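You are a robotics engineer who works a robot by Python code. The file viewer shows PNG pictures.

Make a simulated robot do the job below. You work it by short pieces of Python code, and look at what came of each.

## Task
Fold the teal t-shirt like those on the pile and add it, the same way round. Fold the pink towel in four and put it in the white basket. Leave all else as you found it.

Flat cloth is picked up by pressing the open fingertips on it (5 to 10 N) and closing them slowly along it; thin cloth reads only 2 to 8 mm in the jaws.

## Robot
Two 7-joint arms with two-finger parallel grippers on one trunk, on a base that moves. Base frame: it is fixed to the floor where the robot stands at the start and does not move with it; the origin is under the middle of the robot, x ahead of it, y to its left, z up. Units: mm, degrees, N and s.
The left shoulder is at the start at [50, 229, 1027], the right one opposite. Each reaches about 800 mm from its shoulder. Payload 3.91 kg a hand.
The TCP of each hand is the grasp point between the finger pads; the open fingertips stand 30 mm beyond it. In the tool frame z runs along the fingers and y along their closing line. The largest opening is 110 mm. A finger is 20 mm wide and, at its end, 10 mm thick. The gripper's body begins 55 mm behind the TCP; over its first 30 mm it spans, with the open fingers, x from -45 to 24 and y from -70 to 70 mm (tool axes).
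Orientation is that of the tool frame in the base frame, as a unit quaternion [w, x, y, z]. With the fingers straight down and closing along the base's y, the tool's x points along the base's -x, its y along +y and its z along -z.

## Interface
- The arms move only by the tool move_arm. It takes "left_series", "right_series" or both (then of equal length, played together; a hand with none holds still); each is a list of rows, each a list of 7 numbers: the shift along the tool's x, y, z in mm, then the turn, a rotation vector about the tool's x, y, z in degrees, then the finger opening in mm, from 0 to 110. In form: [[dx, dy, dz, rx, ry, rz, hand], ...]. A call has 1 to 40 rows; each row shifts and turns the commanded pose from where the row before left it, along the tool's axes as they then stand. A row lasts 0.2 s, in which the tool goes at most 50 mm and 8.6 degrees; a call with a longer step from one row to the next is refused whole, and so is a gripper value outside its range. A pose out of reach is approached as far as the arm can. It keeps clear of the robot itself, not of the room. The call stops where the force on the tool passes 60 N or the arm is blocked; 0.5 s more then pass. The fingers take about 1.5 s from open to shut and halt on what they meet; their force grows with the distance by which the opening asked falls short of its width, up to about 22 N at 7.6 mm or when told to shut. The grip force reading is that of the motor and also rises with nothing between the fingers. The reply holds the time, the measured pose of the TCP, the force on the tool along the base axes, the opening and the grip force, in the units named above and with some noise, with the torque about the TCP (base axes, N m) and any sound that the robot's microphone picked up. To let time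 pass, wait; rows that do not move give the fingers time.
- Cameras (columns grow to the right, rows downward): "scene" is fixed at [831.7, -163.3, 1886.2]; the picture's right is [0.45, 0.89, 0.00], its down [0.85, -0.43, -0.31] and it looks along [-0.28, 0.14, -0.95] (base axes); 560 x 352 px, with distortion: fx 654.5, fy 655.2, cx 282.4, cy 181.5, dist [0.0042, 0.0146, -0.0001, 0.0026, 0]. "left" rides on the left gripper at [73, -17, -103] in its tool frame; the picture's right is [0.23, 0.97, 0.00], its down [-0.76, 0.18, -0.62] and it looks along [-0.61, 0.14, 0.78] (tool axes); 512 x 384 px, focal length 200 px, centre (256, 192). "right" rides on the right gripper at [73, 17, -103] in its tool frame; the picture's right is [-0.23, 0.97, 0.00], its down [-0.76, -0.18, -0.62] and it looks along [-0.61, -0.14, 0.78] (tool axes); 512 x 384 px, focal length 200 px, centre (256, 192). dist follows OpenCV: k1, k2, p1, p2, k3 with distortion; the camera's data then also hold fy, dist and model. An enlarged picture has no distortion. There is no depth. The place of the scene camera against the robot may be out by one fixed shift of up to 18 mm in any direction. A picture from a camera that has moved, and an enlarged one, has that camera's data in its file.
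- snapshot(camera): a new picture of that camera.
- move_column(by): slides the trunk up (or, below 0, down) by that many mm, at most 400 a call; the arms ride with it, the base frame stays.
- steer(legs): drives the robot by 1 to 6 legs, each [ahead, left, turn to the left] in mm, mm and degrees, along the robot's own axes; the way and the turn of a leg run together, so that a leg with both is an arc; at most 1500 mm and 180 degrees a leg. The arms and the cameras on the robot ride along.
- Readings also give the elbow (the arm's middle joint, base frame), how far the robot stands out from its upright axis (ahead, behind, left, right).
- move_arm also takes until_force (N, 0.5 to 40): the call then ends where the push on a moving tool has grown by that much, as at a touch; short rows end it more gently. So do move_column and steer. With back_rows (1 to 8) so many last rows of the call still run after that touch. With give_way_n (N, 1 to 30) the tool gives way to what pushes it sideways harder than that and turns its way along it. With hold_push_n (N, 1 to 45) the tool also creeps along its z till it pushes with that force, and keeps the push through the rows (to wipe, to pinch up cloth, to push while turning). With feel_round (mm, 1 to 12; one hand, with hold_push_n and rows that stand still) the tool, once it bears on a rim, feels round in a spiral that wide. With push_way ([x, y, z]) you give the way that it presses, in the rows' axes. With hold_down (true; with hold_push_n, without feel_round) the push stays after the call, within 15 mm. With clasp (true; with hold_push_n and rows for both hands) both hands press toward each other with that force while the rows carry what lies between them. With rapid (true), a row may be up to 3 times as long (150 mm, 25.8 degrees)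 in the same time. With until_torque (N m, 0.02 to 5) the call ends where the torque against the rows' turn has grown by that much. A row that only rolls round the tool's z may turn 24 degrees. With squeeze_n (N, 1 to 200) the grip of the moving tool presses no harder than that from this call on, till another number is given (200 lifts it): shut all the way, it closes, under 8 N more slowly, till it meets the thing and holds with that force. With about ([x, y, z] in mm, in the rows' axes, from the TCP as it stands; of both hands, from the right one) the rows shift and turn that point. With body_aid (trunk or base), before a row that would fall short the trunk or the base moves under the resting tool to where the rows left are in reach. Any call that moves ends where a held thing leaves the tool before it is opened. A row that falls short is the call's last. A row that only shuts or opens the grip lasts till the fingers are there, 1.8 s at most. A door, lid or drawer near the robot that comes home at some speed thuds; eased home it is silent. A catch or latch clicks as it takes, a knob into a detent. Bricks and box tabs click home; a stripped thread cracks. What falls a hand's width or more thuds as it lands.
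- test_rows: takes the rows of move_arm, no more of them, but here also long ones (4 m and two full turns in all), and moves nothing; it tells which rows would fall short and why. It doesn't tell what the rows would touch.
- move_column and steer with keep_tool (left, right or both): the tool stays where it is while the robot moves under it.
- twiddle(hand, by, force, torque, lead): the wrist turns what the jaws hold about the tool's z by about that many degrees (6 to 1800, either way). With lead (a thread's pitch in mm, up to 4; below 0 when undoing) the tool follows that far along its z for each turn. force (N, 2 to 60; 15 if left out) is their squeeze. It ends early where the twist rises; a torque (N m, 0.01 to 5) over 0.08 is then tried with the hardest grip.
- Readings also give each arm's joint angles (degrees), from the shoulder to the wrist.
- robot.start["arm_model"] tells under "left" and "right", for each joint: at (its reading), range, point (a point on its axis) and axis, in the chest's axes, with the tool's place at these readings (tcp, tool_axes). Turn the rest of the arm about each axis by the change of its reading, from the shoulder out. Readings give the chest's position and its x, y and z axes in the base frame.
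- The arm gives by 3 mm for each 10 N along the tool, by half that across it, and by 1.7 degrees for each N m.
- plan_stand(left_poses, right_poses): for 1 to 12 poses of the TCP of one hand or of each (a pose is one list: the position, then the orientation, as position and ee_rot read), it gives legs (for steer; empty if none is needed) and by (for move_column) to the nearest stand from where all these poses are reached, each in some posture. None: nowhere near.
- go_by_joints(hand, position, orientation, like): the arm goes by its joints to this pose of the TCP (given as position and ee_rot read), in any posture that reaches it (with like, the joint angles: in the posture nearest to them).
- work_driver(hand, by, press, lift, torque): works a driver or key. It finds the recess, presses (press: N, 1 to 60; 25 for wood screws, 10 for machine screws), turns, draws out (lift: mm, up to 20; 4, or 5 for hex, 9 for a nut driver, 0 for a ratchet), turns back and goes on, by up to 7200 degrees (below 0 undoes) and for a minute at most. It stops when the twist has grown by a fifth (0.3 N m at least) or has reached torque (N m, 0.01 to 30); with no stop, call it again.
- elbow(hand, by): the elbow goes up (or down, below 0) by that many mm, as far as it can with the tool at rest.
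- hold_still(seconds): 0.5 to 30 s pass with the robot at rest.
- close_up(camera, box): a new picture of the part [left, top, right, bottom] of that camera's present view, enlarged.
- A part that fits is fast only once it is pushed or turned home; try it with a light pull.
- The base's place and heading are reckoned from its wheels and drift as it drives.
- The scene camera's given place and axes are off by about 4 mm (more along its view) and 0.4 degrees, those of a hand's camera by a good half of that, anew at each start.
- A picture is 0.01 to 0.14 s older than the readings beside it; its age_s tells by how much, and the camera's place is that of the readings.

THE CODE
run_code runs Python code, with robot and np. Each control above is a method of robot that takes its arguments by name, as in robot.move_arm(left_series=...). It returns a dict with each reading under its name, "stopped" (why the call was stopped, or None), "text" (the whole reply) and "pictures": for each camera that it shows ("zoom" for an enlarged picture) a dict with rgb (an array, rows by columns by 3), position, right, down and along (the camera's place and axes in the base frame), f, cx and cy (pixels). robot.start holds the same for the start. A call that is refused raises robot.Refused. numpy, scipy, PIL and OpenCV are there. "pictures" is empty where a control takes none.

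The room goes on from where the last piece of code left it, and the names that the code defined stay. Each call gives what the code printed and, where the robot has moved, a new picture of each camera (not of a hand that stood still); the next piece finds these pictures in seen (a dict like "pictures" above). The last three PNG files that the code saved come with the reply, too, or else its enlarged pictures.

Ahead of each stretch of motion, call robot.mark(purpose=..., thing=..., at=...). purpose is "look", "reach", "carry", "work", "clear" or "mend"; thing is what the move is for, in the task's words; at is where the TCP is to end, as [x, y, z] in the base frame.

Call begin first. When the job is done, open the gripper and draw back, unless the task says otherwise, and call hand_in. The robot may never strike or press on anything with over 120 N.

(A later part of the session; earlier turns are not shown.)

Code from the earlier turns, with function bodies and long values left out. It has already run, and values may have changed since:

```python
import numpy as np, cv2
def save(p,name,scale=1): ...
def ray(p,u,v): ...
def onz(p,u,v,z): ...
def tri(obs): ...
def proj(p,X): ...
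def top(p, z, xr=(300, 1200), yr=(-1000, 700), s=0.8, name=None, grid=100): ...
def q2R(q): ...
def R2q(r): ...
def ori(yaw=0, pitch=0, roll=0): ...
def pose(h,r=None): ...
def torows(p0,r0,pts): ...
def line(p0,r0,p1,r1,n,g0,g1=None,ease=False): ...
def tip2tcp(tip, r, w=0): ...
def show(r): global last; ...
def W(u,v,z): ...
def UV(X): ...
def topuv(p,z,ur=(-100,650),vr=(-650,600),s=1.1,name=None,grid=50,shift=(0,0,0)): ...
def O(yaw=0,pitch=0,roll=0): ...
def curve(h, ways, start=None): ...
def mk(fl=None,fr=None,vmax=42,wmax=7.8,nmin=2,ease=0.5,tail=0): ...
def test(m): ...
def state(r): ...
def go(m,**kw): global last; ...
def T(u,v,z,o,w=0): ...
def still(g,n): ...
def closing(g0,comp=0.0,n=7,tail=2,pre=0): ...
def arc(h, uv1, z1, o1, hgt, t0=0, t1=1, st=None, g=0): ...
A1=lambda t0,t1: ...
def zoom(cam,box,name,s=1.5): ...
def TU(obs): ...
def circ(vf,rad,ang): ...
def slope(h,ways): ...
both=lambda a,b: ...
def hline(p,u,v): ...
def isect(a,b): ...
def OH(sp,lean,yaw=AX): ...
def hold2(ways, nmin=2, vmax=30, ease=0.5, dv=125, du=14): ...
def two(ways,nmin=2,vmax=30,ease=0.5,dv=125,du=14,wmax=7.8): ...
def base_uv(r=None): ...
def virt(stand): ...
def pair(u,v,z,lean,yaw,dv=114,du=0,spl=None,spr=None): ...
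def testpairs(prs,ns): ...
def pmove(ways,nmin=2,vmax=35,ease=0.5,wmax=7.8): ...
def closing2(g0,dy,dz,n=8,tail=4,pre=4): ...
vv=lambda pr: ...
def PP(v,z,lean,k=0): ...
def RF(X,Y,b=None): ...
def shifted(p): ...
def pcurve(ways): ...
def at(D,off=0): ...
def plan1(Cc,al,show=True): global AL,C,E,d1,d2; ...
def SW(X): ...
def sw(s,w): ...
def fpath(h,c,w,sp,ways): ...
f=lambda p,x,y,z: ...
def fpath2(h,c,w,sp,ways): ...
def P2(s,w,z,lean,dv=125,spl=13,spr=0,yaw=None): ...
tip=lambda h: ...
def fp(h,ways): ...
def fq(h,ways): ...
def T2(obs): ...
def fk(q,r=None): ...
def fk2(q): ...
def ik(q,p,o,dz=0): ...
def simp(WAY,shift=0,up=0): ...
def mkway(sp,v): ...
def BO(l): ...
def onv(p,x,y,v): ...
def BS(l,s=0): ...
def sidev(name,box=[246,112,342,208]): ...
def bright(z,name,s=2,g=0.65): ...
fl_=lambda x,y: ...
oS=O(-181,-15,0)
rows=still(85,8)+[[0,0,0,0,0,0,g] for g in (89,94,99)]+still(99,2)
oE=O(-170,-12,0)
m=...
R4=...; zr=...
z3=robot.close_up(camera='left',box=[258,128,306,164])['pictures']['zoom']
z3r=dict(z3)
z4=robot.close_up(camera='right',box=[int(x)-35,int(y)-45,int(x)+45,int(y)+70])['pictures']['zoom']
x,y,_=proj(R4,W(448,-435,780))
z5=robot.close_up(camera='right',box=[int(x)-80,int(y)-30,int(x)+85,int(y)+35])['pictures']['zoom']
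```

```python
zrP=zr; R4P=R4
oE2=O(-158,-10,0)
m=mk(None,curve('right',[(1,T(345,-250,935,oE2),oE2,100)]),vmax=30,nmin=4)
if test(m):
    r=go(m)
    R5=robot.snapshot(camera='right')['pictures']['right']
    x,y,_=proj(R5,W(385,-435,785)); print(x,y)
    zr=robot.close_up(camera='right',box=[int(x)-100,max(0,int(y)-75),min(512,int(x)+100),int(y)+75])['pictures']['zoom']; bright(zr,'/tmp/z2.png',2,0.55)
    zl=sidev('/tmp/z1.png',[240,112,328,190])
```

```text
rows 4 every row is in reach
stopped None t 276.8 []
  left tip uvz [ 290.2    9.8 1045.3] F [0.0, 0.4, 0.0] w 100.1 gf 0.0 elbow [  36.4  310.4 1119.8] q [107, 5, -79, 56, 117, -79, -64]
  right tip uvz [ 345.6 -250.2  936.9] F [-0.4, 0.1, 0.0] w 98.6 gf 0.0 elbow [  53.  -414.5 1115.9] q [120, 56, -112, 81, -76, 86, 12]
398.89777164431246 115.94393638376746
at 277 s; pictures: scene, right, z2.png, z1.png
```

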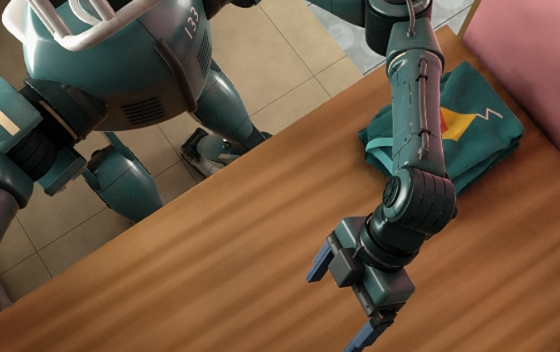

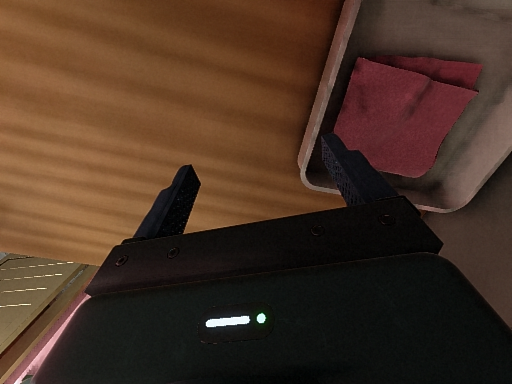

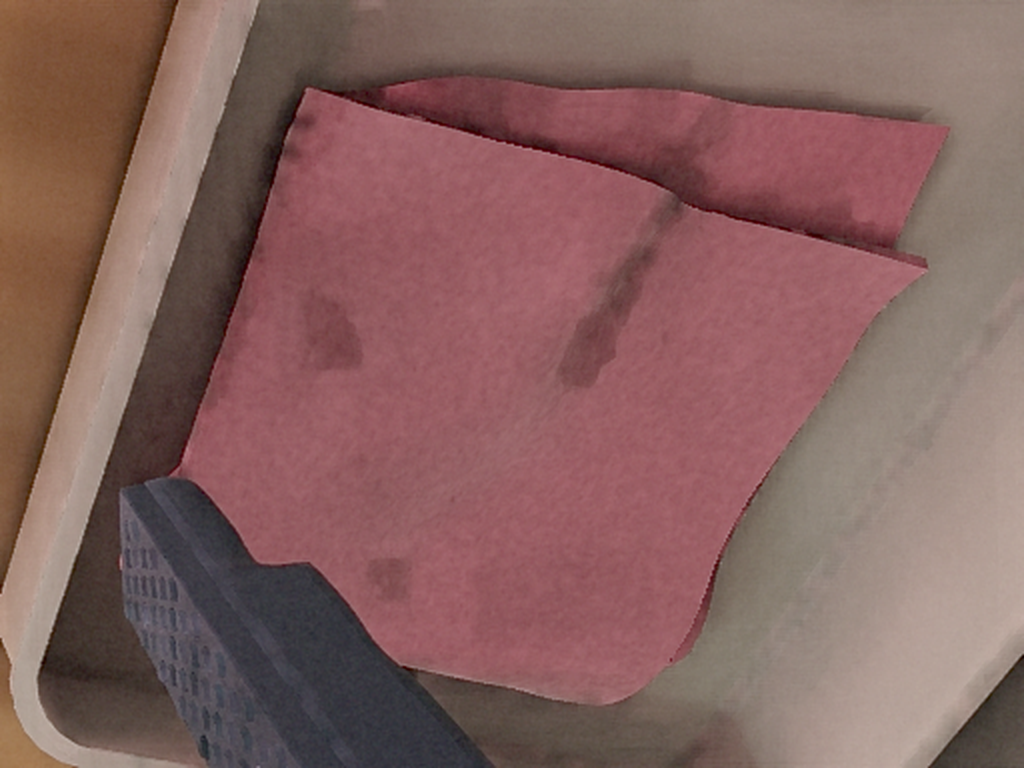

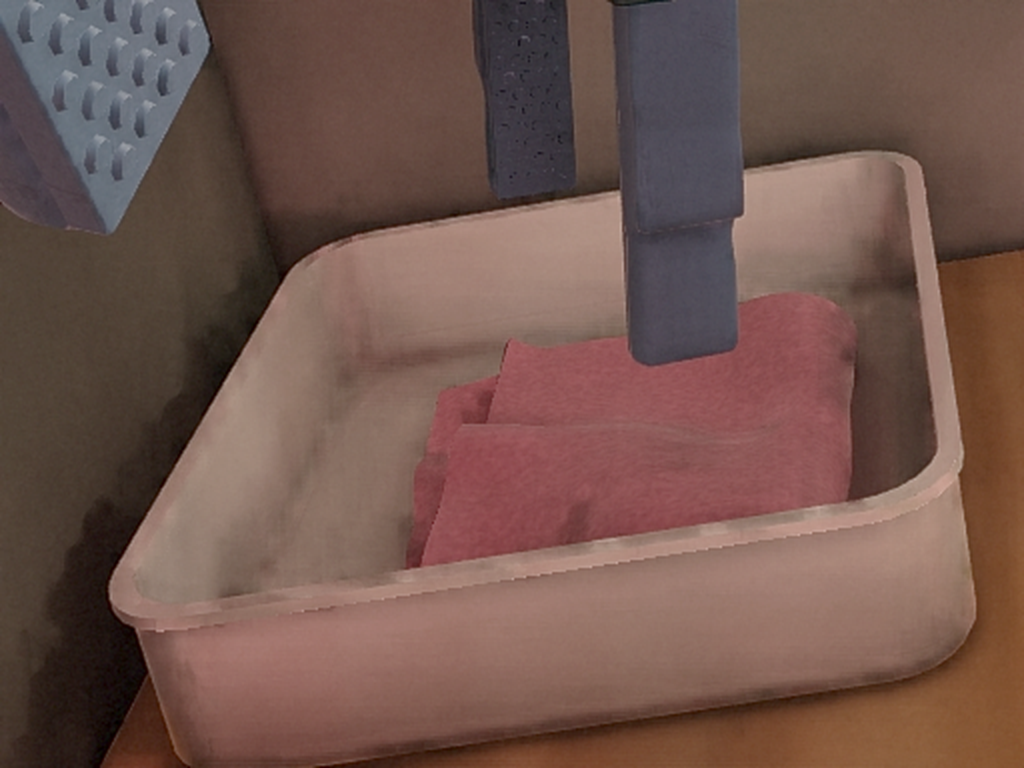

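```python
g=lambda a,b: TU([(zrP,a[0]/2,a[1]/2),(zr,b[0]/2,b[1]/2)])
print('far left corner',g((209,191),(307,87)))
print('L3 right',g((854,87),(949,127)))
print('L4 right',g((862,226),(928,267)))
print('step',g((570,222),(672,192)))
print('A right',g((713,604),(673,662)))
print('rim corner check',[UV(onz(R5,x,y,820)).tolist() for x,y in [(358,5),(330,95),(308,160)]])
```

```text
far left corner (array([ 441.5, -358.4,  774.7]), [0.4, 0.4])
L3 right (array([ 457.3, -514.5,  773.9]), [0.2, 0.2])
L4 right (array([ 426.9, -512.7,  792.9]), [0.3, 0.3])
step (array([ 431.5, -440.2,  798.4]), [0.1, 0.1])
A right (array([ 320.6, -515.7,  787.5]), [0.1, 0.1])
rim corner check [[474.9, -325.2, 820.0], [395.5, -324.6, 820.0], [314.7, -321.7, 820.0]]
at 277 s; pictures: none, as the robot has not moved
```

```python
def silh(z,xs):
    im=cv2.GaussianBlur(np.asarray(z['rgb']).astype(np.float32),(0,0),0.8); a=(im[...,0]-im[...,1])/(im[...,0]+im[...,1]+10)
    out=[]
    for x in xs:
        col=a[:,x]; k=np.argmax(col>0.24)
        if k>0: out.append((x,k-1+(0.24-col[k-1])/(col[k]-col[k-1])))
    return np.array(out)
A_=silh(zrP,range(108,425,4)); B_=silh(zr,range(157,473,1))
prof=[]
for x,y in A_:
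    best=None
    for z in np.arange(755,815,0.25):
        X=onz(zrP,x,y,z); u,v,_=proj(zr,X); e=abs(np.interp(u,B_[:,0],B_[:,1])-v)
        if best is None or e<best[0]: best=(e,UV(X))
    prof.append(best[1])
prof=np.array(prof); print(prof[::4].round().tolist())
e4a=np.array([(209,191),(260,204),(330,208),(400,209),(460,210),(520,218),(570,222),(620,220),(700,220),(780,222),(862,226)])/2
e4b=np.array([(307,87),(380,110),(450,128),(520,146),(580,159),(630,173),(672,192),(700,210),(760,224),(840,244),(928,267)])/2
for x,y in e4a:
    best=None
    for z in np.arange(755,815,0.25):
        X=onz(zrP,x,y,z); u,v,_=proj(zr,X); e=abs(np.interp(u,e4b[:,0],e4b[:,1])-v)
        if best is None or e<best[0]: best=(e,UV(X))
    print(best[1].round().tolist(),end=' ')
```

```text
[[442.0, -360.0, 777.0], [444.0, -371.0, 766.0], [447.0, -378.0, 768.0], [449.0, -386.0, 769.0], [450.0, -393.0, 772.0], [451.0, -400.0, 775.0], [451.0, -408.0, 776.0], [451.0, -415.0, 777.0], [452.0, -424.0, 776.0], [453.0, -429.0, 780.0], [454.0, -438.0, 778.0], [455.0, -445.0, 779.0], [455.0, -453.0, 778.0], [455.0, -461.0, 777.0], [456.0, -470.0, 775.0], [457.0, -479.0, 772.0], [457.0, -486.0, 773.0], [458.0, -494.0, 771.0], [458.0, -502.0, 771.0], [458.0, -510.0, 771.0]]
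[441.0, -358.0, 776.0] [438.0, -369.0, 788.0] [437.0, -385.0, 791.0] [436.0, -402.0, 792.0] [435.0, -416.0, 794.0] [433.0, -427.0, 802.0] [432.0, -440.0, 798.0] [430.0, -459.0, 787.0] [429.0, -478.0, 788.0] [428.0, -496.0, 790.0] [427.0, -512.0, 794.0]
at 277 s; pictures: none, as the robot has not moved
```

```python
oF=O(-125,-6,10); oL2=OH(14,10,5)
m=mk(curve('left',[(1,T(110,110,1020,oL2),oL2,100)]),curve('right',[(1,T(190,-225,990,oF),oF,100)]),vmax=40,nmin=6)
if test(m):
    robot.mark(purpose='clear',thing='pink towel',at=T(190,-225,990,oF).round().tolist())
    r=go(m)
    zs=zoom('scene',[340,45,560,230],'/tmp/z1.png',2)
    R6=robot.snapshot(camera='right')['pictures']['right']; bright(R6,'/tmp/z2.png',2,0.7)
```

```text
rows 7 every row is in reach
stopped None t 278.8 []
  left tip uvz [ 109.5  109.8 1022.8] F [-0.2, 0.1, -0.4] w 100.1 gf 0.1 elbow [ -49.2  430.  1168.9] q [121, 31, -85, 108, 116, -84, -16]
  right tip uvz [ 190.5 -225.6  991.4] F [-0.2, 0.3, 0.4] w 98.6 gf 0.1 elbow [ -10.6 -463.3 1115.1] q [136, 69, -107, 116, -74, 101, 3]
at 279 s; pictures: scene, right, left, z1.png, z2.png
```

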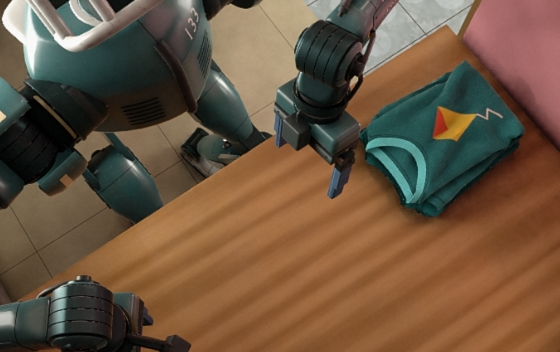

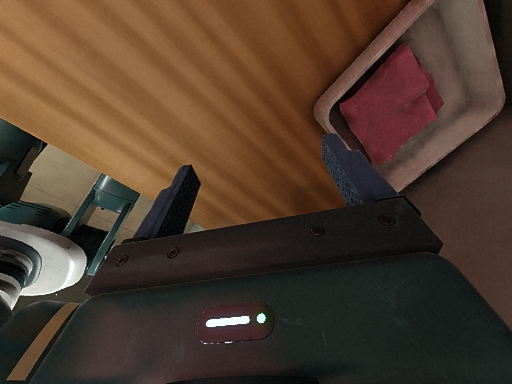

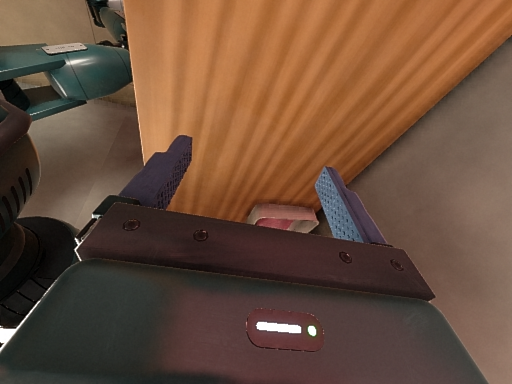

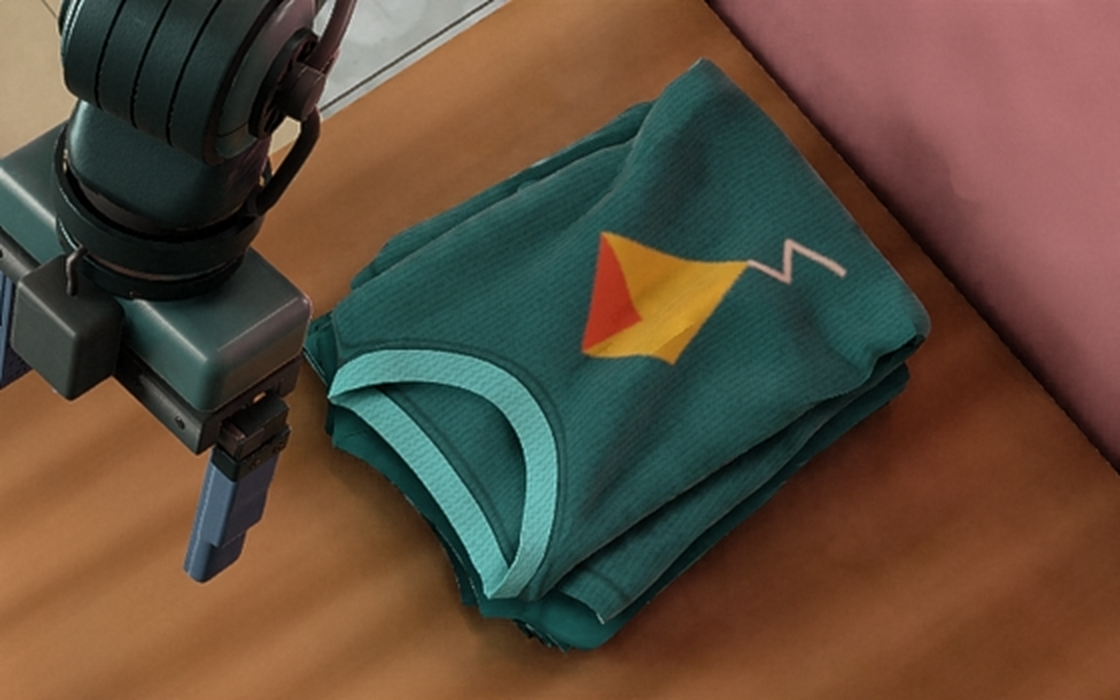

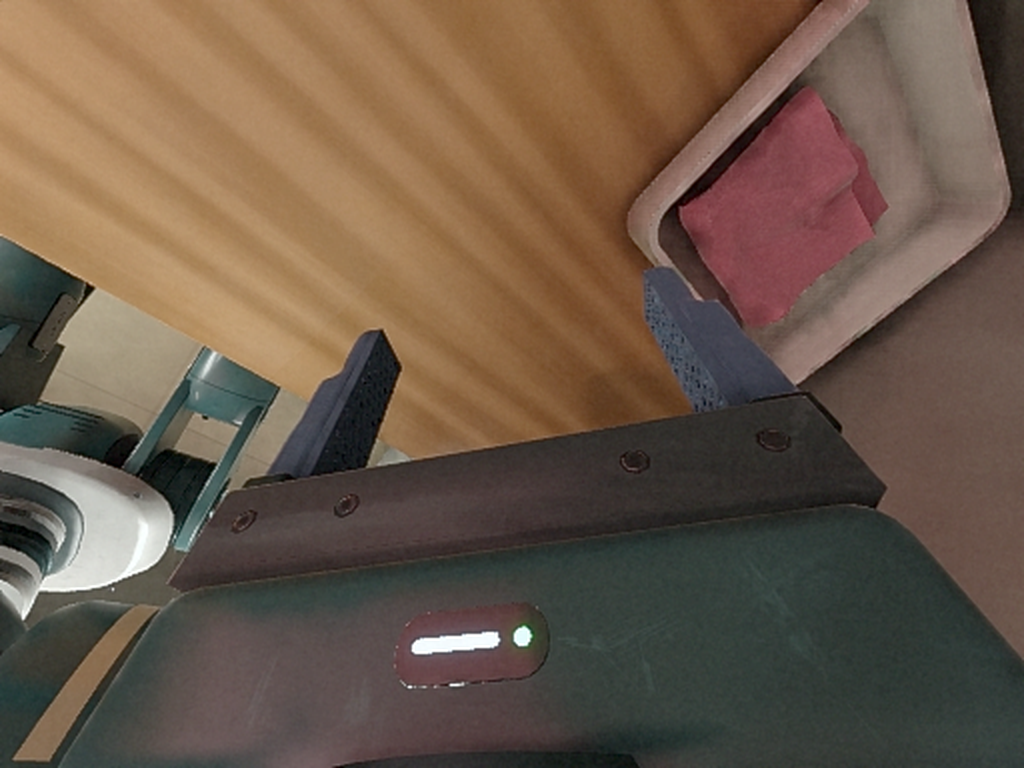

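Request:
hand_in()

```text
Handed in.
```

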